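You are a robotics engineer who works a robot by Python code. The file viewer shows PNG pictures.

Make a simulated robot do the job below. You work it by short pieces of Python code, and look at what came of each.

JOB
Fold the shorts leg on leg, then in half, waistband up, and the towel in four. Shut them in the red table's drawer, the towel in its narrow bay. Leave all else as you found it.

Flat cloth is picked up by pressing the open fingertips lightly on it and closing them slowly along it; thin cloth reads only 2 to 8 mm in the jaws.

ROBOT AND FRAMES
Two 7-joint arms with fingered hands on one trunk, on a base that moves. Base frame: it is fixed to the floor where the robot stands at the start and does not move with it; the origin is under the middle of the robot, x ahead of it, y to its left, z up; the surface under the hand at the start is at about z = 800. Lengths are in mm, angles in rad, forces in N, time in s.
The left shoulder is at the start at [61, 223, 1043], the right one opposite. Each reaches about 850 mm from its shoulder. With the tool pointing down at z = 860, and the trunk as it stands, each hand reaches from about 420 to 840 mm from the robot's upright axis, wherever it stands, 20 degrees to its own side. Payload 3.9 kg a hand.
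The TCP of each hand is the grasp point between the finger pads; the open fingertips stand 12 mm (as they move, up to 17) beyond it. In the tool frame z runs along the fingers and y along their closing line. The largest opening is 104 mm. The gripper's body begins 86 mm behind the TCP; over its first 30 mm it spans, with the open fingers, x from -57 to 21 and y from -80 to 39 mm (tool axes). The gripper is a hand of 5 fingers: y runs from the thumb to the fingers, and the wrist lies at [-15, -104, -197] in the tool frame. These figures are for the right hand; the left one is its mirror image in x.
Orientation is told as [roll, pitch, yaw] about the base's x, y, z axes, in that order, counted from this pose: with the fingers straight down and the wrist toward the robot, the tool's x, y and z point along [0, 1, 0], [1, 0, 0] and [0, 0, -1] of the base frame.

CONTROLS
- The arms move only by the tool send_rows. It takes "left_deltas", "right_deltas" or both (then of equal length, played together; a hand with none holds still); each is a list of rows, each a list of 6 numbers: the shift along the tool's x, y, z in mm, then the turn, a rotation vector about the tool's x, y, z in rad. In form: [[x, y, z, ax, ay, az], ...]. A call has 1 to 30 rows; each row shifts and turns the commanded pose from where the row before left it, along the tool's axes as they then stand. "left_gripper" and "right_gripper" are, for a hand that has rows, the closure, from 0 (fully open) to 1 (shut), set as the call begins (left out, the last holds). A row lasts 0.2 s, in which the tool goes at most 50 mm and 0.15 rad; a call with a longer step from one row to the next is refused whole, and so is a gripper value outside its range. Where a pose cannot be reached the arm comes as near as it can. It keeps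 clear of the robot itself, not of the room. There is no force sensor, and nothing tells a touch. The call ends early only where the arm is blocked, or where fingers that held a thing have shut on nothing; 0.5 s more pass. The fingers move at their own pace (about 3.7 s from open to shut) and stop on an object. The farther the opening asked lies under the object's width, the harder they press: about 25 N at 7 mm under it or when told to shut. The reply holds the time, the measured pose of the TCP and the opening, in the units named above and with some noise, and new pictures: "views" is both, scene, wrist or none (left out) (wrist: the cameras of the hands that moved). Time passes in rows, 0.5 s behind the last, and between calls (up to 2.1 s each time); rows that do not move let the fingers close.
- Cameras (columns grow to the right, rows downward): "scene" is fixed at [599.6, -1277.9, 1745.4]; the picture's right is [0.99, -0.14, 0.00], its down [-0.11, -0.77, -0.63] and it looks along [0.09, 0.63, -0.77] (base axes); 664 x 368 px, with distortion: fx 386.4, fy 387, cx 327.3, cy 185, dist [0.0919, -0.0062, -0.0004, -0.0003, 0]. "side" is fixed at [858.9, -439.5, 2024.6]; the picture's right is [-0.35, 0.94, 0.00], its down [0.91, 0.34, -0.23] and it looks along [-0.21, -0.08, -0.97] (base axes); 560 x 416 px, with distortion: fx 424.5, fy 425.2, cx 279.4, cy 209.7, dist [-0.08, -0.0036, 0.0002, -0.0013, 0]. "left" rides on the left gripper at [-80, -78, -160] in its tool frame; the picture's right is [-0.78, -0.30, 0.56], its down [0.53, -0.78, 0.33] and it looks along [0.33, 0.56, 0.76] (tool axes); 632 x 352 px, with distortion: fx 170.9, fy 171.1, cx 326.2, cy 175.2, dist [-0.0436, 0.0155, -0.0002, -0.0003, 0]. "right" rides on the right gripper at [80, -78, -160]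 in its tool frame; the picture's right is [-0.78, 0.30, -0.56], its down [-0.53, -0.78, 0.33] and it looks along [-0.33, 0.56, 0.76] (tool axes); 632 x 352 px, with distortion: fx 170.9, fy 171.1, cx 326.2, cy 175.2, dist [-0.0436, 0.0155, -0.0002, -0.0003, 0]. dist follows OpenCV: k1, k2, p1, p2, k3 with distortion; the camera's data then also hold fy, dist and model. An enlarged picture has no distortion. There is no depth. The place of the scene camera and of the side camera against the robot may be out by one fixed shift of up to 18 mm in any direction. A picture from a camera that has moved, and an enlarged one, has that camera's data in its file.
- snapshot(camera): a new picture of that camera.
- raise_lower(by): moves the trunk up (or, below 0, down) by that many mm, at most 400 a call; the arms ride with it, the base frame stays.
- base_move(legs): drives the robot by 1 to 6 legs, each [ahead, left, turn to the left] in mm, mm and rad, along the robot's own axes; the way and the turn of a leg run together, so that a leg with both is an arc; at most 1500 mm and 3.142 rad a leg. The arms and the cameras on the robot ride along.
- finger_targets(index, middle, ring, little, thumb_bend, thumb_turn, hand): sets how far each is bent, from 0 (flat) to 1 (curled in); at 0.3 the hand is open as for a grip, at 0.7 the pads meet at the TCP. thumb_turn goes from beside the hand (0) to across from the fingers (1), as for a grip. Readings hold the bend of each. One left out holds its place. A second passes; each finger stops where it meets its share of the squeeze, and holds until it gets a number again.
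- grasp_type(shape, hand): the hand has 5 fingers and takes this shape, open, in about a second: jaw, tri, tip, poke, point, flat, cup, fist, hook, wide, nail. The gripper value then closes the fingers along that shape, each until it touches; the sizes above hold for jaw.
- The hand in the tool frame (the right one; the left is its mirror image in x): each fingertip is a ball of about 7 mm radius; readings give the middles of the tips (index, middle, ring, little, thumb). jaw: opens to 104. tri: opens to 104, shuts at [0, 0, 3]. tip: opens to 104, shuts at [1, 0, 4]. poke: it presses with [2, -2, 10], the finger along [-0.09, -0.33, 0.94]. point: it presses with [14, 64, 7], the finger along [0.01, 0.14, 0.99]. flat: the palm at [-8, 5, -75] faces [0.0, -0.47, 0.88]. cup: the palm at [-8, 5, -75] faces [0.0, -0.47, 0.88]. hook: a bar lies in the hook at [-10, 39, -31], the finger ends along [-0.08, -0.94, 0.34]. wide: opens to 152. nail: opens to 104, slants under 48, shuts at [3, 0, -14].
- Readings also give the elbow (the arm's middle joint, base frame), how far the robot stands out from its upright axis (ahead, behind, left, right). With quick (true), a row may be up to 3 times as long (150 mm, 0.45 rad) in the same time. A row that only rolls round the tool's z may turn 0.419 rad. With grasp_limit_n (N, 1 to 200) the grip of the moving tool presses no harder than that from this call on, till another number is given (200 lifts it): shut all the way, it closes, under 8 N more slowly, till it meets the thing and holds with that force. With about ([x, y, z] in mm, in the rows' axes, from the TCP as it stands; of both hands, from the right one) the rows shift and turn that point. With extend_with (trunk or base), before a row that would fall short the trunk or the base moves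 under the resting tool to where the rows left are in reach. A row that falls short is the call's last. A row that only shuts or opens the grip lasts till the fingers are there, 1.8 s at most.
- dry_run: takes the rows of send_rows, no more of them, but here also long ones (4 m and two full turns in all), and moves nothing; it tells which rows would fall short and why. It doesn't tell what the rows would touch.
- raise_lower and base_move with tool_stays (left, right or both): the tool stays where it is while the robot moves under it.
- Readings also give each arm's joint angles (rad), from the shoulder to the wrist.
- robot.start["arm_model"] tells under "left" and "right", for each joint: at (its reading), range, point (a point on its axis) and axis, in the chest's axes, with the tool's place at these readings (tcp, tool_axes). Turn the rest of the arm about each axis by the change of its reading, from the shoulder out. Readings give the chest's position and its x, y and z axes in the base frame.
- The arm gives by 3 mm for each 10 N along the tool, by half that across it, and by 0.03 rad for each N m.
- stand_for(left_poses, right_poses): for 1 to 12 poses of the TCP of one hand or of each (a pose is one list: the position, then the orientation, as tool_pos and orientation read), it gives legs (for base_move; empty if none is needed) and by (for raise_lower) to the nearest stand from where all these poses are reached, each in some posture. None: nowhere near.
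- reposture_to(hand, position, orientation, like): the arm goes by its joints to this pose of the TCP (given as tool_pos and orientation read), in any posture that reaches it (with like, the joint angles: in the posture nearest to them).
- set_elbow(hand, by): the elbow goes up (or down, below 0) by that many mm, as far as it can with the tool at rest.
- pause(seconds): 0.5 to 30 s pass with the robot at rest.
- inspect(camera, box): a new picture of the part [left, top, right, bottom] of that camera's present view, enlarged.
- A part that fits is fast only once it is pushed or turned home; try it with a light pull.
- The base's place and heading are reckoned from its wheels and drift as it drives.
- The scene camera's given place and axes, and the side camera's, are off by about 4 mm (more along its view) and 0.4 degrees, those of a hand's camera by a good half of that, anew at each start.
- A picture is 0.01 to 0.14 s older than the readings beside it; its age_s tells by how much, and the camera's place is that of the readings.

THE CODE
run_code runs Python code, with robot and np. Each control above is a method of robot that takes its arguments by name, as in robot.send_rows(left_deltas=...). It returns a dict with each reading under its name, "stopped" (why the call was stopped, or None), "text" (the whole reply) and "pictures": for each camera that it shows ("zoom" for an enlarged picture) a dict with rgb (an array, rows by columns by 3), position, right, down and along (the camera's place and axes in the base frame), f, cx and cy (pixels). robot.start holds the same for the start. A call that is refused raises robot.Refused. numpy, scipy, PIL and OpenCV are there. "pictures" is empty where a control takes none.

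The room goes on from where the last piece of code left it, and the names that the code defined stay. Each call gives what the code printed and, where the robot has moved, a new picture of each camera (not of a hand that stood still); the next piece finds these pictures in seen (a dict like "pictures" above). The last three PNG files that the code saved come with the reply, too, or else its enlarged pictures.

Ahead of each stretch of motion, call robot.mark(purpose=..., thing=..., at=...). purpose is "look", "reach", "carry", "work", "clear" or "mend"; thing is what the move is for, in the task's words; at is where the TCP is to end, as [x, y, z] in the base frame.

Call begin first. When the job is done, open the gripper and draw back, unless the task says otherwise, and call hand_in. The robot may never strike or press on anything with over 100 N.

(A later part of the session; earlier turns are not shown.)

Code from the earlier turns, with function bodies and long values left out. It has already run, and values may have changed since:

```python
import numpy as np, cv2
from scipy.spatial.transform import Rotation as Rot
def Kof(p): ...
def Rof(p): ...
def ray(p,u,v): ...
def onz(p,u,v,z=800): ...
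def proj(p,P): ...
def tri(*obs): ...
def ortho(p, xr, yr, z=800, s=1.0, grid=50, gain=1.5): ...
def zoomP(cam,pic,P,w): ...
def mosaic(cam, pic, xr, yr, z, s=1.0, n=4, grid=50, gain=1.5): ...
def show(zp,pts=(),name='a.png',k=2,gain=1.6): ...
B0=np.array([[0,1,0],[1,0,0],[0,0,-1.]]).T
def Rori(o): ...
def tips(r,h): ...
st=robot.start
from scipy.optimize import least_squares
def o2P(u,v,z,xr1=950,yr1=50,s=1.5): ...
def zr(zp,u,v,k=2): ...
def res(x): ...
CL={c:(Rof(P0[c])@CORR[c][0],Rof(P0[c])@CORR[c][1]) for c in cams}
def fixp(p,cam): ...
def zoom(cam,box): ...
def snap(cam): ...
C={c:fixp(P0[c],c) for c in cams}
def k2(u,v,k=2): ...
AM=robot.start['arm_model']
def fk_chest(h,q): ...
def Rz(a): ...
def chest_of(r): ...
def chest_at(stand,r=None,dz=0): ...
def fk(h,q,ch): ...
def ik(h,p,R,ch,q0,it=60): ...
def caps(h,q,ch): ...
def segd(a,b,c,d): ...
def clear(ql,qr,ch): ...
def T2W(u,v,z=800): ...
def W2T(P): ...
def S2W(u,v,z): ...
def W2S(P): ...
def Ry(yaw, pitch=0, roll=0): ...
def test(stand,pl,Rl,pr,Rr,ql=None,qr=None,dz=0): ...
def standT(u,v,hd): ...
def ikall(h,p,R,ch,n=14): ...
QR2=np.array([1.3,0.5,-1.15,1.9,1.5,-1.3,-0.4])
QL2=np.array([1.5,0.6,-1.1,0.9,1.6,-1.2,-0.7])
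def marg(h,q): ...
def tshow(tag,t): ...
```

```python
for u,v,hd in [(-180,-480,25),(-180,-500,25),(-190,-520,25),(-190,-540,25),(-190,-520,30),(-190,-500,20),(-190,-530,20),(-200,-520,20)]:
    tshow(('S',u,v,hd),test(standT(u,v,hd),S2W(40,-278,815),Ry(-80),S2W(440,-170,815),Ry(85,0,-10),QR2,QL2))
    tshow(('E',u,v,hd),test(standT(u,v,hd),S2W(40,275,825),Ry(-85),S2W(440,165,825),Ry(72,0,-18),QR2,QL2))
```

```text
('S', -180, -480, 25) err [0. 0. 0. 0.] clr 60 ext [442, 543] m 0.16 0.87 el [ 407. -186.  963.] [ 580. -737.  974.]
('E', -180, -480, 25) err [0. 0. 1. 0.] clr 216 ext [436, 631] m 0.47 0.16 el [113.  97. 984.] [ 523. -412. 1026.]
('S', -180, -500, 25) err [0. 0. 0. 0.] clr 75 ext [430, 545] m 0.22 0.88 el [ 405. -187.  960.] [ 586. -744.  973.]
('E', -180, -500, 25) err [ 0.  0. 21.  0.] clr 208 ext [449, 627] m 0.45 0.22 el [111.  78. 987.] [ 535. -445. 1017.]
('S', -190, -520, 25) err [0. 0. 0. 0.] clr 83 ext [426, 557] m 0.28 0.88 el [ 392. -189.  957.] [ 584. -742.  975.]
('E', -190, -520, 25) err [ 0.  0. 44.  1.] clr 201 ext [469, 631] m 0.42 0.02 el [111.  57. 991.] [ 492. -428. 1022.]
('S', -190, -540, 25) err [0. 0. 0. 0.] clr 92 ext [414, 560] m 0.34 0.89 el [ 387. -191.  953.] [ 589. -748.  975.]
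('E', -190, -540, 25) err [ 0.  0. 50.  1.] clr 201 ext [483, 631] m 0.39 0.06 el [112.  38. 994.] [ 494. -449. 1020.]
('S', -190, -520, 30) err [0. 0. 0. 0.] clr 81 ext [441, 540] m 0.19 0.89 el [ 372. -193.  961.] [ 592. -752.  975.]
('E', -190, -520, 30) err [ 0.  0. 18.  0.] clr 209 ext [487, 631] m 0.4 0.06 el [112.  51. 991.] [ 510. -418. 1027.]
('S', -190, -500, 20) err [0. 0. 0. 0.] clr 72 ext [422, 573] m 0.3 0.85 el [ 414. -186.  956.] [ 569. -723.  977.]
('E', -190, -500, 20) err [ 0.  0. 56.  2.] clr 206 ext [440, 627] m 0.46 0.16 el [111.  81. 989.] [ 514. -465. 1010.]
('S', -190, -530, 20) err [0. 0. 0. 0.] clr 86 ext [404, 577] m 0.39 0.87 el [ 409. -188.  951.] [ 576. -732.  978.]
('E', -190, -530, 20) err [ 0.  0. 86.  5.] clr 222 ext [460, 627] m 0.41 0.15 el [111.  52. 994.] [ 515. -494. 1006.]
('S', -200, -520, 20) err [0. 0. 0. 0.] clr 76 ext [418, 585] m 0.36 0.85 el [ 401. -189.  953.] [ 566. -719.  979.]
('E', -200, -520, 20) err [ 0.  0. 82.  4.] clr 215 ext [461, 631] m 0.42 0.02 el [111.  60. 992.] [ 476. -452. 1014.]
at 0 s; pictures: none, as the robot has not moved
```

```python
from scipy.interpolate import PchipInterpolator, CubicSpline
from scipy.spatial.transform import RotationSpline, Slerp
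LAST=dict(st)
DR=np.array([0.,0.,0.])   # odometry -> world: x,y shift and turn (about the origin)
def o2w(p): return Rz(DR[2])@np.array(p,float)+[DR[0],DR[1],0]
def w2o(p): return Rz(-DR[2])@(np.array(p,float)-[DR[0],DR[1],0])
def upd(r):
    global LAST
    LAST={**LAST,**{k:v for k,v in r.items() if k!='pictures'}}
    return r
def pose(h): return o2w(LAST[h+'_tool_pos']),Rz(DR[2])@Rori(LAST[h+'_orientation'])
def basew():
    x,y,h=LAST['robot x, y, heading']; p=o2w([x,y,0]); return np.array([p[0],p[1],h+DR[2]])
def arc(a,b):
    th=b[2]-a[2]; d=Rz(-a[2]-th/2)@np.array([b[0]-a[0],b[1]-a[1],0]); k=1 if abs(th)<1e-6 else (th/2)/np.sin(th/2)
    return [float(d[0]*k),float(d[1]*k),float(th)]
def brief(r):
    print('t',r['time_s'],'stopped:',r['stopped'],'base',r['robot x, y, heading'])
    for h in('left','right'):
        print(h,o2w(r[h+'_tool_pos']).round(1),np.degrees(r[h+'_orientation']).round(1),'w',r[h+'_width'],'q',np.round(r[h+'_joint angles'],2),'el',r[h+'_elbow'])
S1=standT(-190,-540,25)
leg=arc(basew(),S1); print(S1,leg)
robot.mark(purpose='reach',thing='shorts',at=[float(v) for v in S2W(40,-278,815)])
r=upd(robot.base_move(legs=[leg])); print(r['text'])
```

```text
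[np.float64(125.78710844630376), np.float64(-517.5047280915976), np.float64(0.4363323129985824)] [11.170038197877664, -532.4139552296564, 0.4323323129985824]
time_s: 3.5
left_tool_pos: [608.3, -361.2, 1022.3]
left_orientation: [0.0, 0.003, 0.412]
left_width: 103.7
left_shape: jaw
left_bend: [0.3, 0.3, 0.3, 0.3, 0.3, 0.97]
left_fingertips: [[-6.0, 57.9, 2.8], [10.4, 58.7, 4.2], [28.3, 60.0, 0.2], [43.4, 57.2, -19.5], [-0.1, -59.0, 1.6]]
left_joint angles: [2.108, 0.154, -1.419, 1.625, 1.295, -1.688, 1.436]
left_elbow: [360.0, -129.0, 1161.0]
right_tool_pos: [697.6, -730.6, 1023.0]
right_orientation: [0.0, 0.002, 0.412]
right_width: 103.7
right_shape: jaw
right_bend: [0.3, 0.3, 0.3, 0.3, 0.3, 0.97]
right_fingertips: [[5.6, 58.2, 2.9], [-10.9, 58.7, 3.6], [-28.1, 59.5, 0.6], [-43.1, 57.3, -19.9], [-0.4, -59.3, 2.2]]
right_joint angles: [0.445, 1.796, 0.161, 1.929, 1.691, -1.288, 0.398]
right_elbow: [397.0, -980.0, 1122.0]
trunk travel left (down, up): [-168.0, 223.0]
robot x, y, heading: [127.1, -508.7, 0.409]
stands out: [580.0, 430.0, 310.0, 610.0]
chest position: [147.2, -499.6, 1049.5]
chest axes: [[0.9021, 0.3932, -0.1781], [-0.3993, 0.9168, 0.0013], [0.1638, 0.07, 0.984]]
at 4 s; pictures: scene, right, left, side
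```

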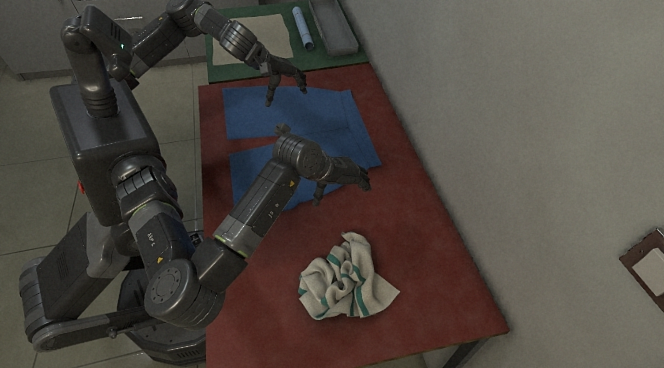

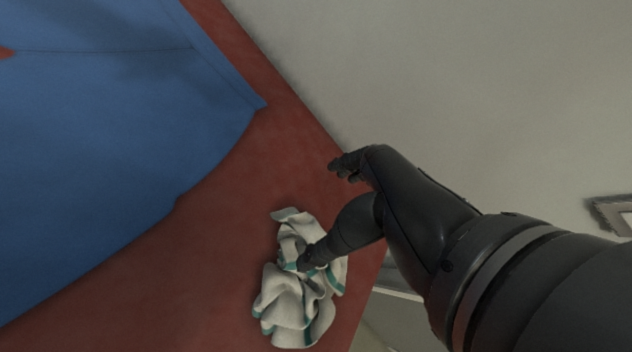

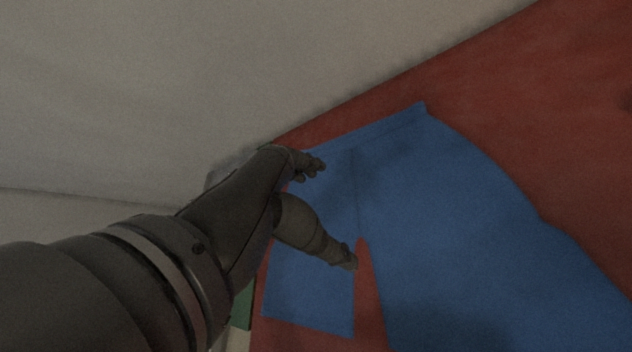

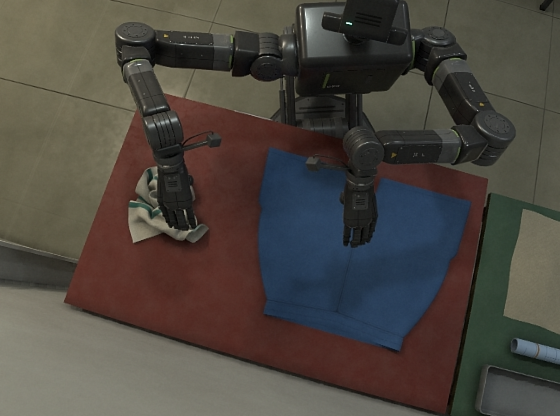

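```python
def fixp(p,cam):
    q=dict(p); R=Rof(p); dp=R.T@CL[cam][0]; dr=Rot.from_rotvec(R.T@CL[cam][1])
    q['position']=np.array(p['position'])+dp
    for k in('right','down','along'): q[k]=dr.apply(p[k])
    if cam in('left','right'):
        q['position']=o2w(q['position'])
        for k in('right','down','along'): q[k]=Rz(DR[2])@q[k]
    return q
def redness(rgb):
    a=cv2.GaussianBlur(rgb.astype(np.float32),(0,0),0.8)+3
    return (a[...,0]-a[...,1])/(a[...,0]+a[...,1]), (a[...,2]-a[...,0])/(a[...,0]+a[...,2])
def sample(img,uv):
    from scipy.ndimage import map_coordinates
    return map_coordinates(img,[uv[...,1],uv[...,0]],order=1,mode='constant',cval=np.nan)
def edge_off(p,P,N,kind,L=18):
    # where, along the normals N, the red table gives way (kind 'in': red is at +N)
    rd,bl=redness(p['rgb']); t=np.arange(-L,L+.1,.5); out=[]
    for Pi,Ni in zip(P,N):
        uv=proj(p,Pi+t[:,None]*Ni); s=sample(rd,uv)
        if np.isnan(s).any(): out.append(np.nan); continue
        a,b=s[:8].mean(),s[-8:].mean()
        if b<0.17 or b-a<0.15 or (kind=='blue' and not sample(bl,uv)[:8].mean()>0.15): out.append(np.nan); continue
        out.append(L-np.clip((s-a)/(b-a),0,1).sum()*.5)
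    return np.array(out)
def seg_pts(a,b,n,z):
    a=np.array([a[0],a[1],z],float);b=np.array([b[0],b[1],z],float); t=np.linspace(.1,.9,n)[:,None]; d=(b-a)/np.linalg.norm(b-a)
    return a+(b-a)*t,np.tile([-d[1],d[0],0],(n,1))
def collect(segs):
    l=[seg_pts(*s) for s in segs]; return np.concatenate([a for a,b in l]),np.concatenate([b for a,b in l])
# normals point to the red side
SH=collect([((417.4,-627.8),(393,-347.7),8,805),((387.1,-279.6),(362.1,1),8,805),((393,-347.7),(550,-318),5,805),((550,-281),(387.1,-279.6),5,805),
            ((585,-599),(417.4,-627.8),6,805),((362.1,1),(530,2),5,805),((852,-130),(876,-410),8,803),((840,-475),(720,-545),4,805),((690,-28),(800,-74),4,805)])
def drift(P,N,kind,ref,cams_=('left','right')):
    A=[];b=[]
    c0=basew()
    for c in cams_:
        p=snap(c); e=edge_off(p,P,N,kind)-ref
        d=np.linalg.norm(P-p['position'],axis=1); k=~np.isnan(e)&(d<750)
        print(c,k.sum(),e[k].round(1))
        for Pi,Ni,ei,di in zip(P[k],N[k],e[k],d[k]):
            w=400/di; A.append(w*np.array([Ni[0],Ni[1],(-(Pi[1]-CEN[1])*Ni[0]+(Pi[0]-CEN[0])*Ni[1])/300])); b.append(-ei*w)
    A=np.array(A);b=np.array(b)
    s=least_squares(lambda x:np.r_[A@x-b,x*0.05],np.zeros(3),loss='soft_l1')
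    print('shift at',CEN,s.x[:2],'turn deg',np.degrees(s.x[2]/300),'rms',np.sqrt(np.mean((A@s.x-b)**2)))
    return s.x
def apply_drift(x):
    global DR
    th=x[2]/300; c=np.array([CEN[0],CEN[1],0]); t=Rz(th)@(np.array([DR[0],DR[1],0])-c)+c+[x[0],x[1],0]
    DR=np.array([t[0],t[1],DR[2]+th])
CEN=(620,-450)
ref=edge_off(C['side'],*SH,'blue'); print(ref.round(1))
dx=drift(*SH,'blue',ref)
```

```text
[ 2.   1.2  0.7  1.   nan  nan  1.2  1.6  1.6  1.2  1.3  1.1  1.2  0.9  1.2  2.5 -1.4 -1.6 -1.3 -1.8  0.2  1.7  0.8  0.7  0.5  0.5  0.9  1.2  1.5  1.   1.3
  1.6 -0.1 -0.1 -1.8  nan -1.6  0.3  0.9  0.8  0.4  1.   0.8  0.7  1.1  1.1  3.3  3.6  2.2 -1.8  0.2  1.2  0.8]
left 29 [-11.8 -12.8 -12.9 -13.7 -13.8 -13.5 -15.4  -5.1  -5.6  -6.5  -6.2  -7.5   4.5   4.2   4.4   3.5   6.4   6.6   0.2  -2.7  -2.2  -4.5   9.7   8.4   9.5   8.2
   8.3   9.6  -0.8]
right 15 [5.1 4.8 4.6 4.5 3.9 9.2 9.4 8.7 8.7 7.6 7.9 9.5 8.5 8.  8.1]
shift at (620, -450) [-7.87  5.78] turn deg 0.8427146105306682 rms 0.865667812490044
at 4 s; pictures: none, as the robot has not moved
```

```python
apply_drift(dx); print(DR,basew())
CMD={h:pose(h) for h in('left','right')}
def sync(): 
    for h in('left','right'): CMD[h]=pose(h)
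def curve(start,wps,n,ts=None,ease=True):
    P=np.array([start[0]]+[w[0] for w in wps],float); Rs=Rot.from_matrix([start[1]]+[w[1] for w in wps])
    if ts is None:
        d=np.maximum(np.linalg.norm(np.diff(P,axis=0),axis=1),(Rs[:-1].inv()*Rs[1:]).magnitude()*333)+1e-3
        ts=np.r_[0,np.cumsum(d)]/d.sum()
    else: ts=np.r_[0,ts]/ts[-1]
    s=np.arange(1,n+1)/n
    if ease: s=0.55*s+0.45*(.5-.5*np.cos(np.pi*s))
    s=np.clip(s,0,1)
    pp=PchipInterpolator(ts,P)(s); RR=Slerp(ts,Rs)(s).as_matrix()
    return list(zip(pp,RR))
def rows_of(start,poses):
    p,R=start; out=[]
    for q,Q in poses:
        out.append([float(v) for v in np.r_[R.T@(q-p),Rot.from_matrix(R.T@Q).as_rotvec()]]); p,R=q,Q
    return out
def okrows(rows,mm=49,rad=.148):
    a=np.array(rows); return np.linalg.norm(a[:,:3],axis=1).max()<=mm and np.linalg.norm(a[:,3:],axis=1).max()<=rad
def plan(left=None,right=None,step=45,n=None,ts=None,ease=True):
    W={h:w for h,w in(('left',left),('right',right)) if w is not None}
    k=n or 1
    while True:
        ps={h:curve(CMD[h],w,k,ts,ease) for h,w in W.items()}
        if all(okrows(rows_of(CMD[h],ps[h]),step) for h in W) or k>120: return ps
        k+=1
def dry(ps):
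    kw={h+'_deltas':rows_of(CMD[h],p)[:30] for h,p in ps.items()}
    t=robot.dry_run(**kw)['text']; print(len(list(ps.values())[0]),'rows:',t); return t
def run(ps,lg=None,rg=None,quiet=False,**kw):
    n=len(list(ps.values())[0])
    for i in range(0,n,30):
        a={h+'_deltas':rows_of(CMD[h],p[i:i+30]) for h,p in ps.items()}
        if lg is not None: a['left_gripper']=float(lg)
        if rg is not None: a['right_gripper']=float(rg)
        r=upd(robot.send_rows(**a,**kw))
        for h,p in ps.items(): CMD[h]=p[min(i+30,n)-1]
        if r['stopped']: print(r['text']); break
    if not quiet:
        brief(r)
        for h in ps: print(h,'off cmd',(pose(h)[0]-CMD[h][0]).round(1),Rot.from_matrix(pose(h)[1]@CMD[h][1].T).as_rotvec()*57.3)
    return r
def mark(purpose,thing,at): robot.mark(purpose=purpose,thing=thing,at=[round(float(v),1) for v in w2o(at)])
HL=(S2W(38,-287,865),Ry(-82)); HR=(S2W(445,-172,865),Ry(88,0,-6))
ps=plan(left=[(np.array([540,-480,985]),Ry(-25)),HL],right=[(np.array([790,-590,985]),Ry(55,0,-3)),HR])
dry(ps)
```

```text
[-14.42  -3.39   0.01] [ 120.15 -510.16    0.42]
16 rows: every row is in reach
left fingertips at the last pose, as now bent (base frame): [[458.0, -659.0, 863.0], [475.0, -657.0, 862.0], [492.0, -656.0, 866.0], [506.0, -652.0, 885.0], [449.0, -542.0, 864.0]]
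right fingertips at the last pose, as now bent (base frame): [[852.0, -399.0, 863.0], [869.0, -398.0, 864.0], [886.0, -399.0, 869.0], [898.0, -402.0, 890.0], [852.0, -516.0, 864.0]]
at 4 s; pictures: scene, side
```

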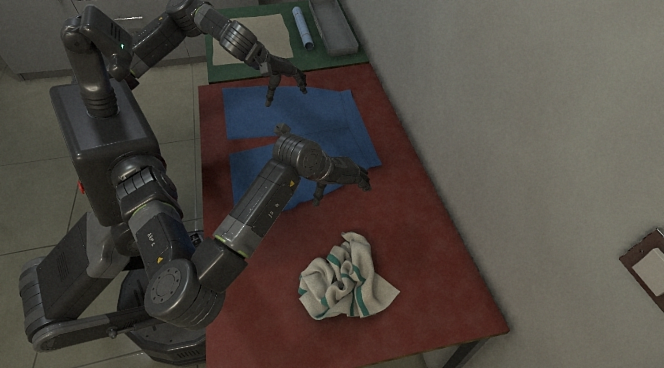

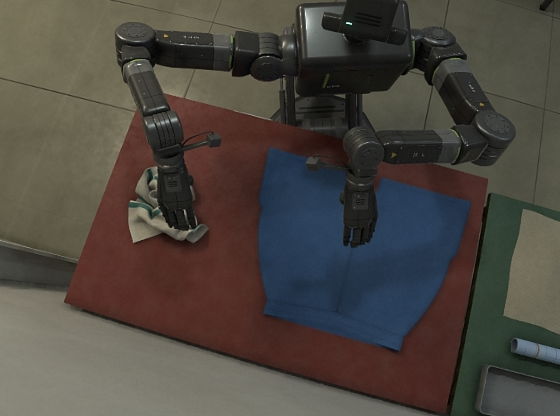

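```python
mark('reach','shorts',HL[0])
r=run(ps,lg=.45,rg=.45)
print(r['left_fingertips'],r['right_fingertips'],r['chest position'])
def tipsw(h): p,R=pose(h); return p+np.array(LAST[h+'_fingertips'])@R.T
for h in('left','right'): print(np.array([W2S(t) for t in tipsw(h)]).round(1))
```

```text
t 8.0 stopped: None base [127.1, -508.9, 0.409]
left [ 451.  -596.3  866. ] [  0.    0.1 -83. ] w 58.1 q [ 1.77 -0.09 -1.52  1.8   1.57 -0.97  0.04] el [409.0, -195.0, 1051.0]
right [ 847.3 -449.2  864.8] [-6.1  0.1 87.2] w 57.6 q [-1.14  2.56  1.05  0.9   2.49 -0.96 -1.11] el [590.0, -728.0, 1104.0]
left off cmd [-0.7 -0.1  1. ] [ 0.11  0.02 -0.18]
right off cmd [-0.4 -1.8 -0.2] [-0.12 -0.07  0.05]
[[-5.8, 36.4, 4.1], [10.8, 35.8, 4.4], [27.5, 35.8, 1.0], [42.4, 38.0, -11.5], [-0.2, -34.9, 2.8]] [[5.6, 36.2, 4.4], [-10.9, 36.2, 3.6], [-27.3, 37.1, -0.2], [-43.2, 38.2, -12.1], [0.0, -36.3, 2.6]] [148.5, -499.9, 1050.2]
[[  33.4 -323.7  861.8]
 [  49.9 -322.2  861.5]
 [  66.6 -321.4  864.9]
 [  81.6 -322.8  877.4]
 [  35.2 -252.2  863.3]]
[[ 443.7 -137.2  859.8]
 [ 459.9 -139.1  862.3]
 [ 475.8 -140.1  867.8]
 [ 490.4 -140.7  881.3]
 [ 440.5 -209.8  862.3]]
at 8 s; pictures: scene, right, left, side
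```

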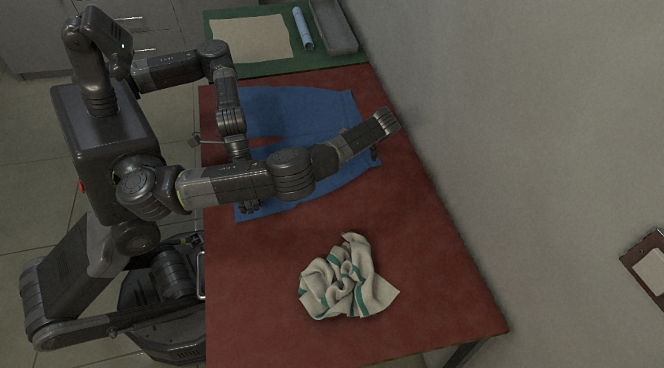

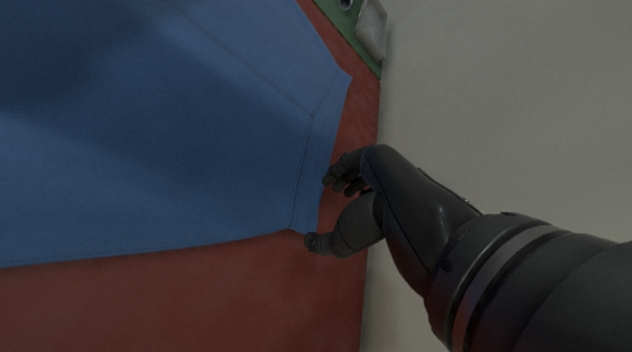

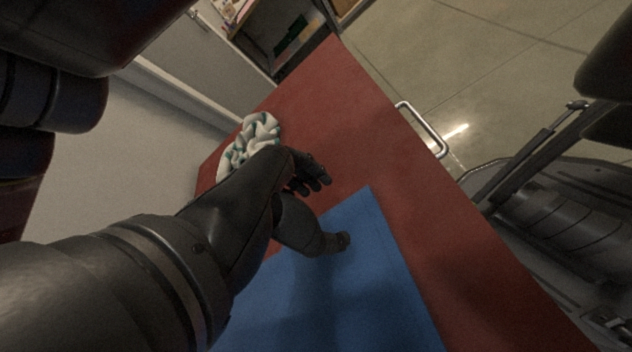

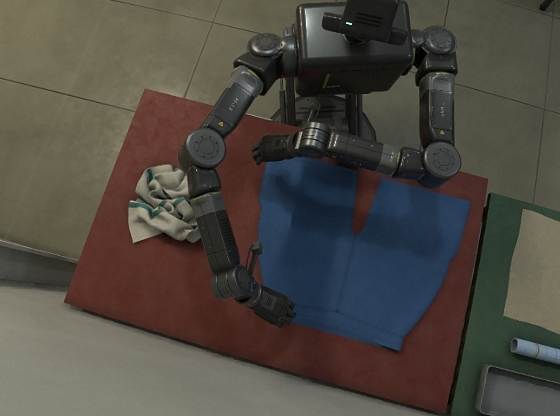

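```python
def chw():
    c,R=chest_of(LAST); return o2w(c),Rz(DR[2])@R
def qq(h): return np.array(LAST[h+'_joint angles'])
HR2=(S2W(443,-170,875),Ry(88,0,-3))
sols=ikall('right',HR2[0],HR2[1],chw(),20)
for o in sols: print(o)
qt=sols[0][1]
for t in np.linspace(0,1,9):
    q=qq('right')*(1-t)+qt*t; p,R,pts,_=fk('right',q,chw()); print(round(t,2),p.round(),R[:,2],pts[3].round(),round(clear(qq('left'),q,chw())))
ps=plan(right=[(S2W(445,-50,960),Ry(85,0,-10))]); dry(ps)
```

```text
(np.float64(0.76), array([ 1.84,  0.58, -1.67,  0.8 , -0.98,  1.16,  2.13]), array([ 593., -716., 1067.]))
(np.float64(0.71), array([ 1.9 ,  0.56, -1.85,  0.8 , -0.82,  1.11,  2.09]), array([ 592., -714., 1083.]))
(np.float64(0.71), array([ 1.67,  0.56, -1.24,  0.8 ,  1.8 , -1.29, -0.95]), array([ 594., -712., 1029.]))
(np.float64(0.71), array([ 1.68,  0.56, -1.25,  0.8 ,  1.81, -1.29, -0.95]), array([ 594., -712., 1030.]))
(np.float64(0.69), array([ 1.65,  0.55, -1.16,  0.8 ,  1.74, -1.32, -0.94]), array([ 594., -710., 1022.]))
(np.float64(0.65), array([ 1.61,  0.54, -1.06,  0.8 ,  1.66, -1.36, -0.94]), array([ 593., -706., 1014.]))
(np.float64(0.57), array([ 1.54,  0.49, -0.84,  0.8 ,  1.47, -1.44, -0.94]), array([ 592., -695.,  996.]))
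(np.float64(0.5), array([ 1.49,  0.45, -0.67,  0.8 ,  1.32, -1.5 , -0.95]), array([ 590., -684.,  983.]))
(np.float64(0.47), array([ 1.47,  0.42, -0.58,  0.8 , -1.89,  1.54,  2.18]), array([ 589., -677.,  978.]))
(np.float64(0.44), array([ 1.46,  0.4 , -0.51,  0.8 ,  1.18, -1.56, -0.97]), array([ 587., -672.,  973.]))
(np.float64(0.38), array([ 1.43,  0.34, -0.32,  0.8 ,  1.01, -1.63, -1.  ]), array([ 584., -655.,  964.]))
(np.float64(0.24), array([ 1.94, -0.16,  1.95,  0.8 ,  1.84,  1.51,  1.38]), array([ 546., -522., 1098.]))
(np.float64(0.24), array([ 1.95, -0.16,  1.97,  0.8 ,  1.82,  1.5 ,  1.38]), array([ 546., -523., 1101.]))
(np.float64(0.23), array([ 1.92, -0.17,  1.9 ,  0.8 ,  1.88,  1.53,  1.38]), array([ 546., -520., 1094.]))
(np.float64(0.23), array([ 1.93, -0.17,  1.91,  0.8 ,  1.87,  1.53,  1.38]), array([ 546., -521., 1095.]))
0.0 [ 845. -448.  866.] [ 0.11 -0.01 -0.99] [ 588. -722. 1104.] 82
0.12 [ 979. -719. 1003.] [ 0.43 -0.33 -0.84] [ 542. -816. 1166.] 103
0.25 [ 971. -979. 1097.] [ 0.52 -0.53 -0.67] [ 479. -902. 1170.] 103
0.38 [  919. -1134.  1073.] [ 0.58 -0.57 -0.58] [ 431. -961. 1120.] 103
0.5 [  915. -1132.   965.] [ 0.7  -0.4  -0.59] [ 420. -977. 1042.] 103
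0.62 [ 955. -969.  860.] [ 0.78  0.02 -0.63] [ 453. -948.  974.] 103
0.75 [ 958. -716.  823.] [ 0.56  0.47 -0.69] [ 512. -883.  949.] 103
0.88 [ 895. -514.  835.] [ 0.16  0.5  -0.85] [ 569. -800.  983.] 85
1.0 [ 847. -448.  877.] [ 0.06 -0.   -1.  ] [ 593. -718. 1068.] 69
5 rows: right hand would fall short: row 1, 2, 3, 4, 5 (row 1: joint 1, 2 at its end (1 is at the shoulder); short by 24.0 mm and 0.017 rad; another posture of the arm reaches the last pose; with extend_with the robot looks for a place from which the rows are in reach)
right fingertips at the last pose, as now bent (base frame): [[845.0, -299.0, 957.0], [861.0, -301.0, 959.0], [876.0, -301.0, 966.0], [890.0, -302.0, 981.0], [843.0, -371.0, 958.0]]
at 8 s; pictures: scene, side
```

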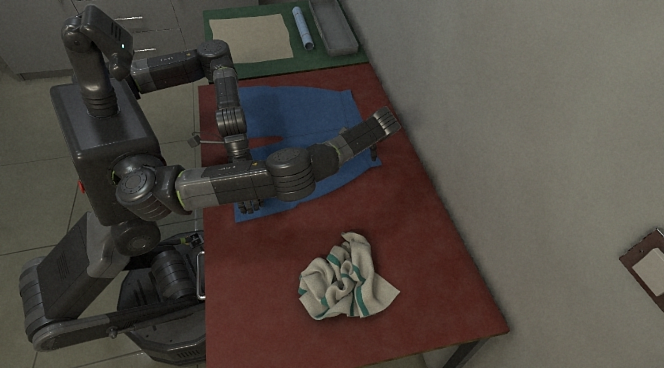

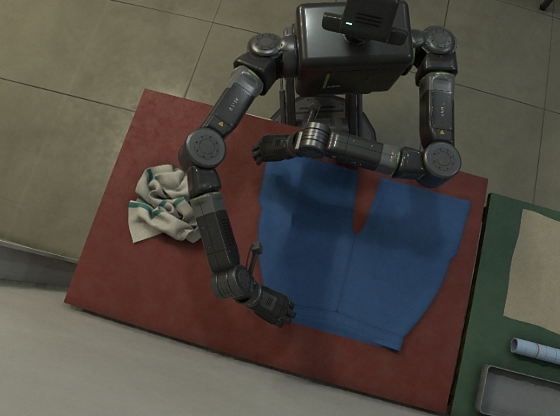

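```python
def track(h,poses,q0,ch):
    q=np.array(q0,float); lim=np.array(AM[h]['range']); out=[]
    for p,R in poses:
        for k in range(12):
            pp,RR,pts,ax=fk(h,q,ch)
            e=np.r_[(p-pp)/300,Rot.from_matrix(R@RR.T).as_rotvec()]
            J=np.r_[np.cross(ax,pp-pts).T/300,ax.T]
            q=np.clip(q+J.T@np.linalg.solve(J@J.T+1e-3*np.eye(6),e),lim[:,0],lim[:,1])
        out.append(q.copy())
    return out
qt=np.array([1.68,0.56,-1.25,0.8,1.81,-1.29,-0.95])
def jpath(h,qa,qb,ch):
    P=np.array([fk(h,qa*(1-t)+qb*t,ch)[0] for t in np.linspace(0,1,21)]); d=P[-1]-P[0]
    s=np.clip((P-P[0])@d/(d@d+1e-9),0,1); return P,np.linalg.norm(P-P[0]-s[:,None]*d,axis=1).max()
for A in [(np.array([790,-590,985.]),Ry(55)),(np.array([740,-660,1000.]),Ry(55)),(np.array([700,-730,1020.]),Ry(40)),(np.array([680,-700,1000.]),Ry(70)),(np.array([640,-720,1000.]),Ry(70)),(np.array([700,-730,1020.]),Ry(23))]:
    qa=track('right',curve(CMD['right'],[A],20),qq('right'),chw())[-1]
    P,dev=jpath('right',qa,qt,chw()); print(A[0],qa,'dev',round(dev),'max u',max(W2T(p)[0] for p in P).round(),'min z',P[:,2].min().round(),P[[5,10,15]].round().tolist())
```

```text
[ 790. -590.  985.] [-0.52  2.18  0.69  1.47  2.23 -0.91 -0.32] dev 298 max u 534.0 min z 773.0 [[815.0, -833.0, 965.0], [811.0, -834.0, 825.0], [836.0, -637.0, 776.0]]
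[ 740. -660. 1000.] [-0.27  1.92  0.65  1.65  2.07 -1.09 -0.28] dev 201 max u 534.0 min z 795.0 [[776.0, -794.0, 936.0], [800.0, -749.0, 827.0], [826.0, -586.0, 799.0]]
[ 700. -730. 1020.] [ 0.14  1.65  0.54  1.81  1.76 -1.39  0.04] dev 121 max u 534.0 min z 835.0 [[747.0, -751.0, 936.0], [788.0, -670.0, 859.0], [816.0, -542.0, 835.0]]
[ 680. -700. 1000.] [-0.25  1.68  0.83  1.74  2.06 -1.38 -0.5 ] dev 152 max u 534.0 min z 810.0 [[731.0, -764.0, 924.0], [774.0, -694.0, 835.0], [808.0, -550.0, 813.0]]
[ 640. -720. 1000.] [-0.16  1.52  0.89  1.87  1.99 -1.53 -0.42] dev 112 max u 534.0 min z 829.0 [[703.0, -737.0, 927.0], [758.0, -653.0, 853.0], [796.0, -525.0, 829.0]]
[ 700. -730. 1020.] [ 0.48  1.85  0.05  1.91  1.72 -1.21  0.39] dev 114 max u 534.0 min z 848.0 [[753.0, -750.0, 951.0], [799.0, -680.0, 877.0], [828.0, -558.0, 848.0]]
at 8 s; pictures: none, as the robot has not moved
```

```python
A=(np.array([655,-700,1020.]),Ry(62)); Bp=(S2W(440,-175,935),Ry(88,0,-4))
qa=track('right',curve(CMD['right'],[A],20),qq('right'),chw())[-1]
qb=ik('right',Bp[0],Bp[1],chw(),[1.8,0.56,-1.3,0.8,1.81,-1.29,-0.95])[0]
P,dev=jpath('right',qa,qb,chw()); print(qa,qb,dev); print(P[::2].round())
ps=plan(right=[(np.array([790,-550,965.]),Ry(78)),A]); dry(ps)
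```

```text
[-0.07  1.62  0.78  1.86  1.96 -1.44 -0.25] [ 1.74  0.56 -1.14  0.81  1.72 -1.41 -0.9 ] 129.13685428943933
[[ 655. -700. 1020.]
 [ 682. -729. 1001.]
 [ 706. -742.  974.]
 [ 730. -737.  942.]
 [ 752. -713.  912.]
 [ 773. -674.  888.]
 [ 790. -624.  875.]
 [ 804. -571.  872.]
 [ 816. -521.  881.]
 [ 828. -480.  901.]
 [ 843. -451.  935.]]
10 rows: every row is in reach
right fingertips at the last pose, as now bent (base frame): [[671.0, -672.0, 1017.0], [686.0, -681.0, 1017.0], [700.0, -687.0, 1021.0], [715.0, -694.0, 1033.0], [641.0, -738.0, 1018.0]]
at 8 s; pictures: scene, side
```

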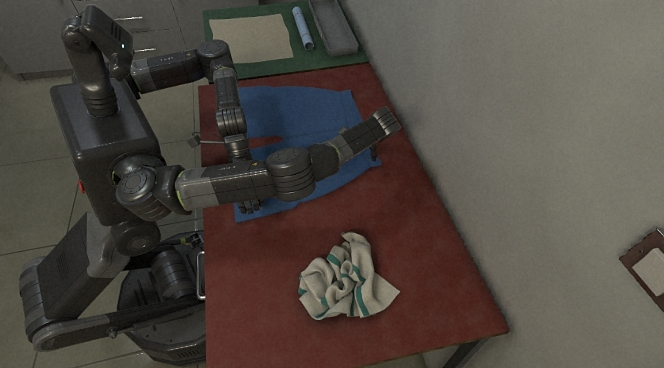

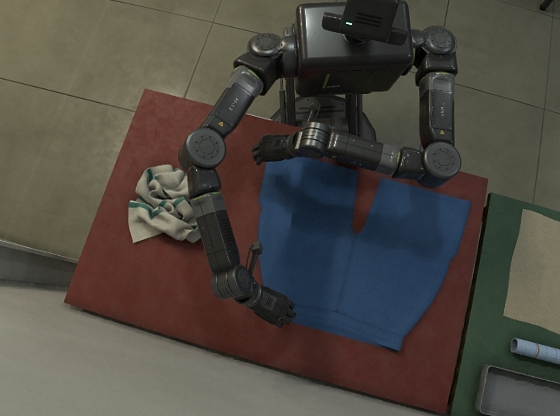

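```python
mark('mend','shorts',A[0])
r=run(ps)
Bp=(S2W(440,-175,950),Ry(88,0,-4))
qb=ik('right',Bp[0],Bp[1],chw(),[1.8,0.56,-1.3,0.8,1.81,-1.29,-0.95])[0]
P,dev=jpath('right',qq('right'),qb,chw()); print(qb,dev); print(P[::2].round())
```

```text
t 11.2 stopped: None base [127.1, -508.9, 0.409]
left [ 450.9 -596.3  866. ] [  0.    0.1 -83. ] w 58.1 q [ 1.77 -0.09 -1.52  1.8   1.58 -0.97  0.04] el [409.0, -194.0, 1050.0]
right [ 654.6 -700.5 1021.3] [-0.1 -0.1 61.1] w 57.6 q [-0.15  1.62  0.88  1.87  1.96 -1.45 -0.24] el [422.0, -978.0, 1070.0]
right off cmd [-0.4 -0.5  1.3] [ 0.05 -0.16 -0.08]
[ 1.78  0.54 -1.15  0.77  1.73 -1.43 -0.9 ] 139.95591010373533
[[ 652. -699. 1023.]
 [ 679. -733. 1005.]
 [ 704. -750.  977.]
 [ 728. -747.  944.]
 [ 751. -723.  912.]
 [ 772. -682.  888.]
 [ 790. -629.  875.]
 [ 804. -573.  875.]
 [ 816. -521.  886.]
 [ 828. -479.  911.]
 [ 843. -451.  950.]]
at 11 s; pictures: scene, right, side
```

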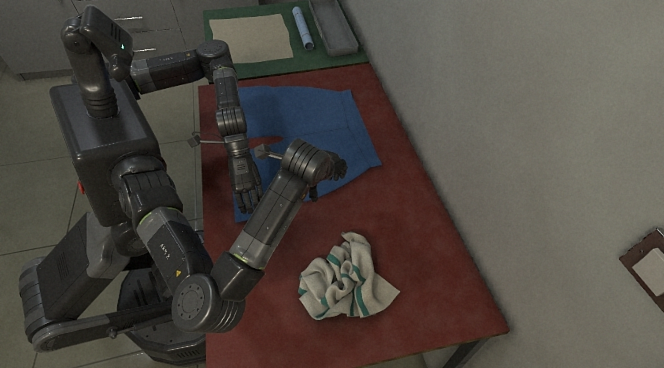

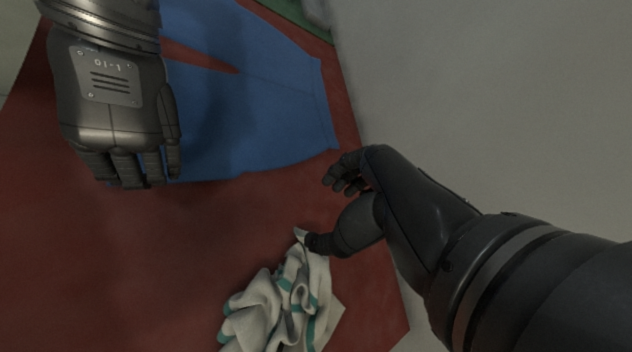

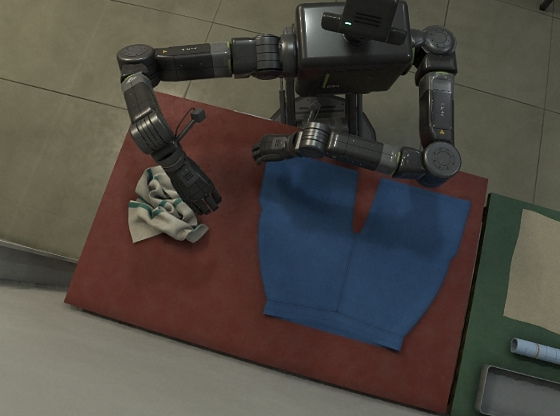

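```python
Bp=(np.array([785,-560,985.]),Ry(78,0,-2))
qb=ik('right',Bp[0],Bp[1],chw(),[1.8,0.9,-1.3,1.3,1.81,-1.29,-0.95])[0]
P,dev=jpath('right',qq('right'),qb,chw()); print(qb,dev); print(P[::4].round())
def ori_of(R): return [float(v) for v in Rot.from_matrix(Rz(-DR[2])@R@B0.T).as_euler('xyz')]
if P[:,2].min()>915:
    mark('reach','shorts',HR[0])
    r=upd(robot.reposture_to(hand='right',position=[float(v) for v in w2o(Bp[0])],orientation=ori_of(Bp[1]),like=[float(v) for v in qb])); brief(r); CMD['right']=Bp
```

```text
[ 1.82  0.97 -1.22  1.31  1.83 -1.41 -0.57] 74.11134328043481
[[ 652. -699. 1023.]
 [ 681. -727.  995.]
 [ 709. -711.  963.]
 [ 736. -661.  946.]
 [ 760. -600.  952.]
 [ 785. -560.  985.]]
t 15.5 stopped: None base [127.1, -508.9, 0.409]
left [ 451.2 -596.7  865.9] [  0.    0.1 -83. ] w 58.1 q [ 1.77 -0.09 -1.52  1.8   1.57 -0.97  0.04] el [409.0, -195.0, 1050.0]
right [ 784.4 -559.8  984.8] [-2.  -0.2 77.2] w 57.6 q [ 1.78  0.96 -1.15  1.33  1.8  -1.44 -0.55] el [558.0, -845.0, 1058.0]
at 16 s; pictures: scene, right, side
```

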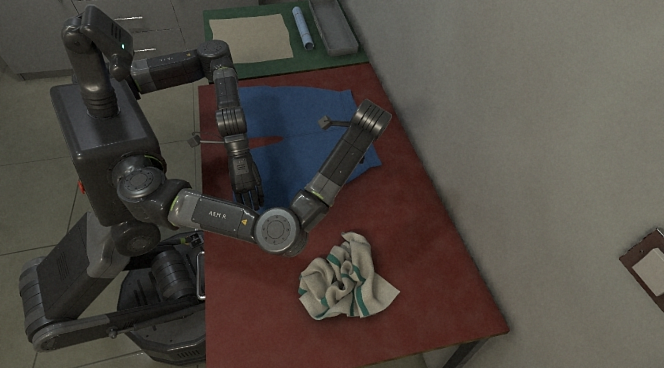

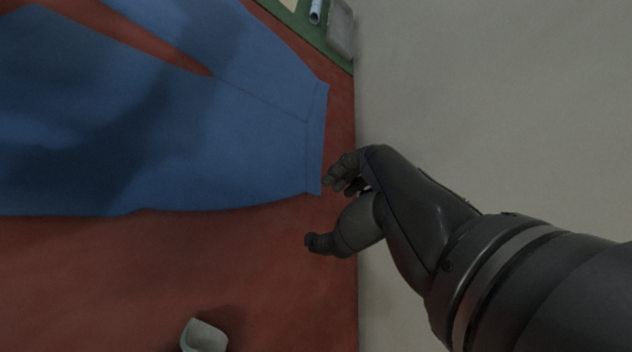

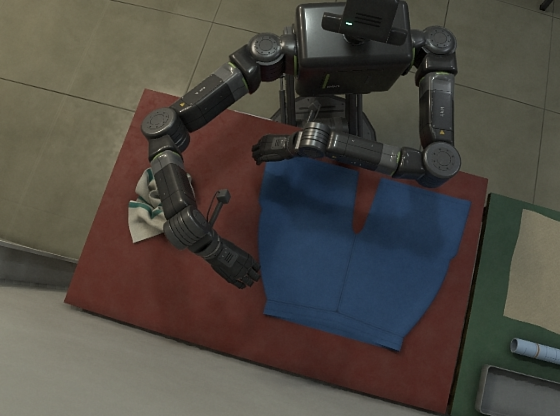

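```python
GL=(S2W(38,-287,812.5),Ry(-82,-2)); GR=(S2W(443,-172,812.5),Ry(90,4,-2))
ps=plan(left=[(S2W(38,-287,850),Ry(-82,-1)),(S2W(38,-287,830),Ry(-82,-2)),GL],right=[(S2W(435,-185,885),Ry(88,3,-2)),(S2W(443,-172,832),Ry(90,4,-2)),GR],ts=[4,6,9],n=9)
t=dry(ps)
if 'every row' in t:
    mark('reach','shorts',GR[0]); r=run(ps)
    for h in('left','right'): print(np.array([W2S(t) for t in tipsw(h)]).round(1))
    def hz(h,w=130,name='a.png',gain=1.8,pts=()):
        p=snap(h); z=zoomP(h,p,pose(h)[0],w); show(z,pts,name,gain=gain); return z
    hz('left',name='a.png');hz('right',name='b.png')
```

```text
9 rows: every row is in reach
left fingertips at the last pose, as now bent (base frame): [[455.0, -637.0, 808.0], [472.0, -634.0, 808.0], [488.0, -633.0, 812.0], [503.0, -633.0, 824.0], [452.0, -564.0, 812.0]]
right fingertips at the last pose, as now bent (base frame): [[848.0, -421.0, 811.0], [865.0, -421.0, 812.0], [881.0, -420.0, 816.0], [897.0, -420.0, 829.0], [853.0, -493.0, 807.0]]
t 17.9 stopped: None base [127.1, -508.9, 0.409]
left [ 450.9 -596.7  813.3] [ -0.1   1.9 -83. ] w 58.1 q [ 1.69 -0.11 -1.62  1.78  1.48 -0.93  0.04] el [410.0, -201.0, 1024.0]
right [ 845.8 -447.   815.4] [-2.  -4.  89.2] w 57.8 q [ 1.54  0.56 -1.15  0.76  1.83 -1.24 -1.08] el [593.0, -720.0, 992.0]
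left off cmd [-0.9 -0.5  0.8] [-0.12  0.1  -0.17]
right off cmd [0.1 0.6 2.9] [ 0.01 -0.01  0.05]
[[  33.1 -323.9  808. ]
 [  49.7 -322.5  807.7]
 [  66.4 -321.7  811.1]
 [  81.4 -323.5  823.5]
 [  35.3 -250.5  811.3]]
[[ 440.8 -134.7  813.3]
 [ 457.2 -136.1  814.7]
 [ 473.4 -136.9  819.1]
 [ 488.8 -137.9  831.5]
 [ 441.2 -208.4  809.7]]
at 18 s; pictures: scene, right, left, side, a.png, b.png
```

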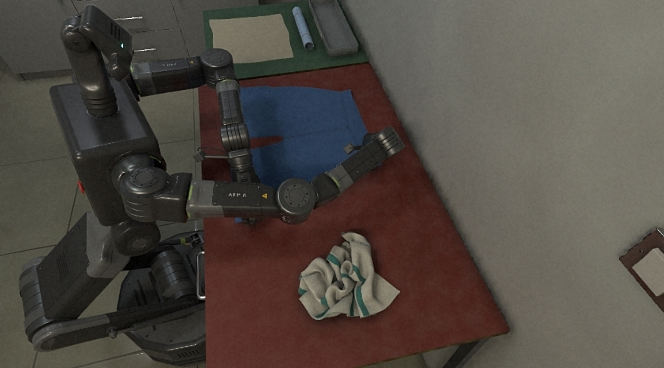

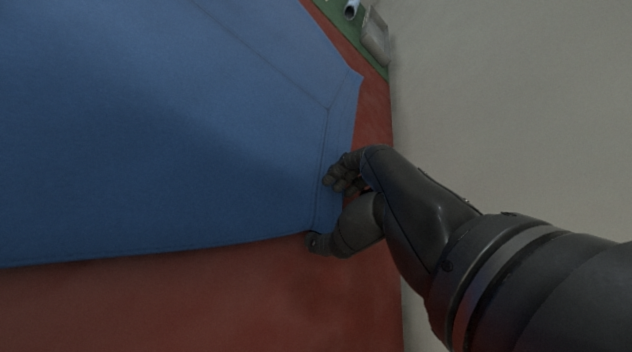

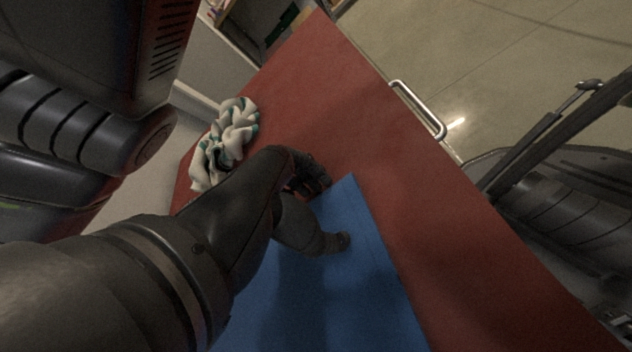

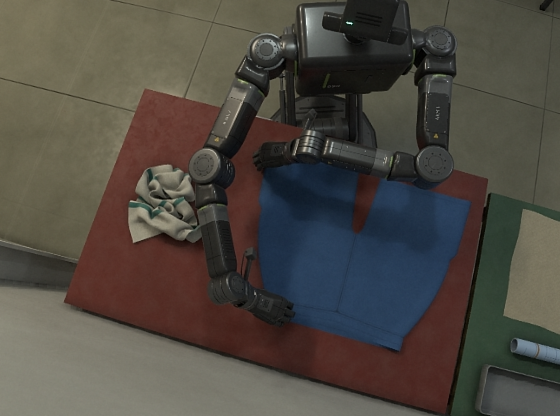

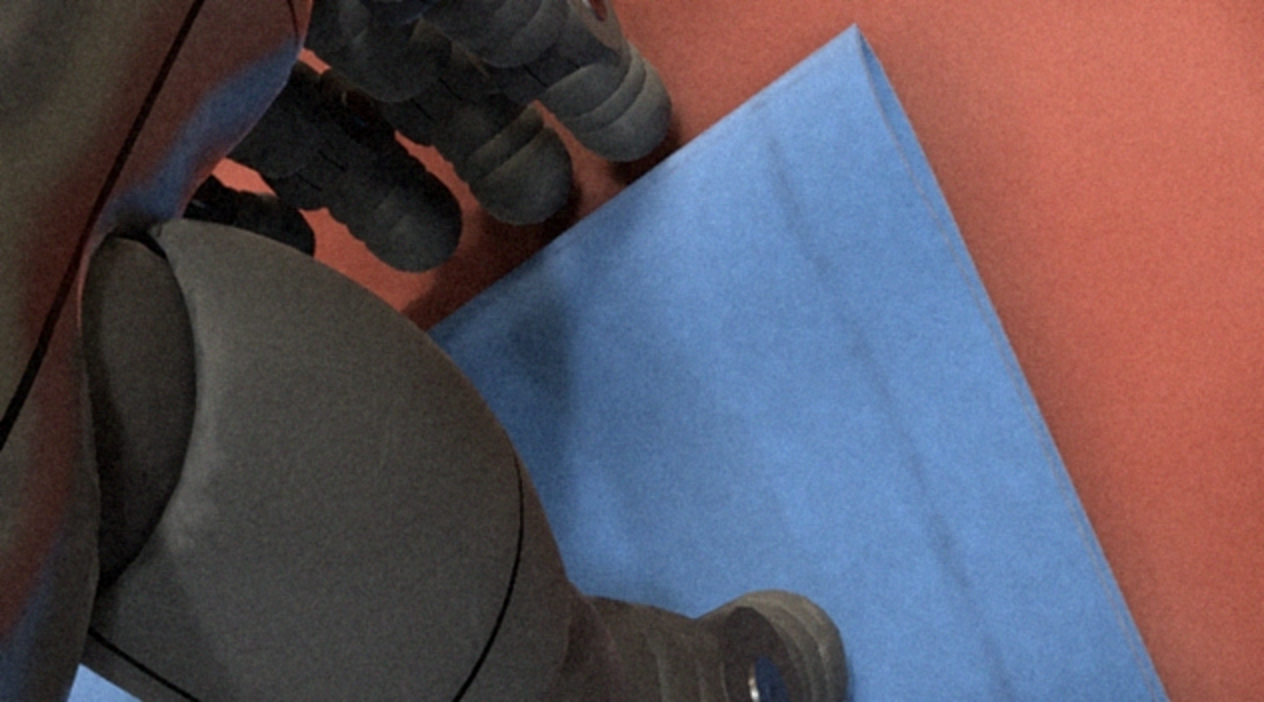

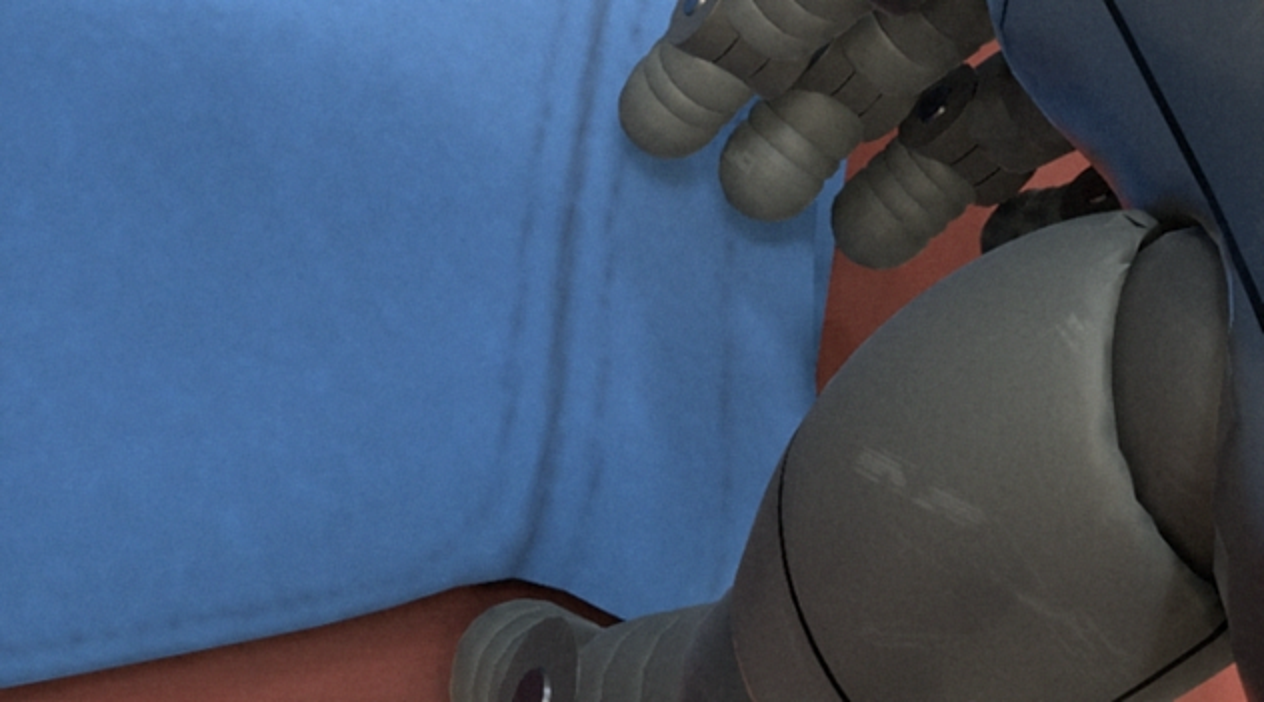

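```python
GL2=(S2W(38,-266,811),Ry(-82,-1)); GR2=(S2W(443,-150,811),Ry(90,2,-2))
ps=plan(left=[(S2W(38,-285,811),Ry(-82,-2)),GL2],right=[(S2W(443,-170,811.5),Ry(90,4,-2)),GR2],ts=[1,8],n=8,ease=False)
for h in ps: ps[h]+= [ps[h][-1]]*2
mark('work','shorts',GR2[0]); r=run(ps,lg=1,rg=1)
for h in('left','right'): print(np.array([W2S(t) for t in tipsw(h)]).round(1))
hz('left',name='a.png');hz('right',name='b.png')
```

```text
t 20.4 stopped: None base [127.1, -508.9, 0.409]
left [ 449.2 -575.2  814.1] [ -0.2   1.3 -82.9] w 0.0 q [ 1.7  -0.04 -1.62  1.83  1.5  -0.92  0.02] el [404.0, -179.0, 1026.0]
right [ 843.8 -423.8  815.2] [-2.  -2.5 89.3] w 0.0 q [ 1.56  0.49 -1.17  0.72  1.79 -1.24 -1.06] el [595.0, -698.0, 995.0]
left off cmd [-0.8  0.   3.1] [ 0.28  0.27 -0.06]
right off cmd [-0.1  1.8  4.2] [ 0.52 -0.    0.17]
[[  29.9 -266.6  810.5]
 [  48.3 -266.9  810.9]
 [  66.  -265.1  814.3]
 [  79.2 -266.9  824.9]
 [  36.5 -253.1  810.5]]
[[ 434.5 -146.   811.1]
 [ 454.9 -146.9  811. ]
 [ 470.  -149.7  815.5]
 [ 485.4 -150.3  828.6]
 [ 441.4 -163.8  810.3]]
at 21 s; pictures: scene, right, left, side, a.png, b.png
```

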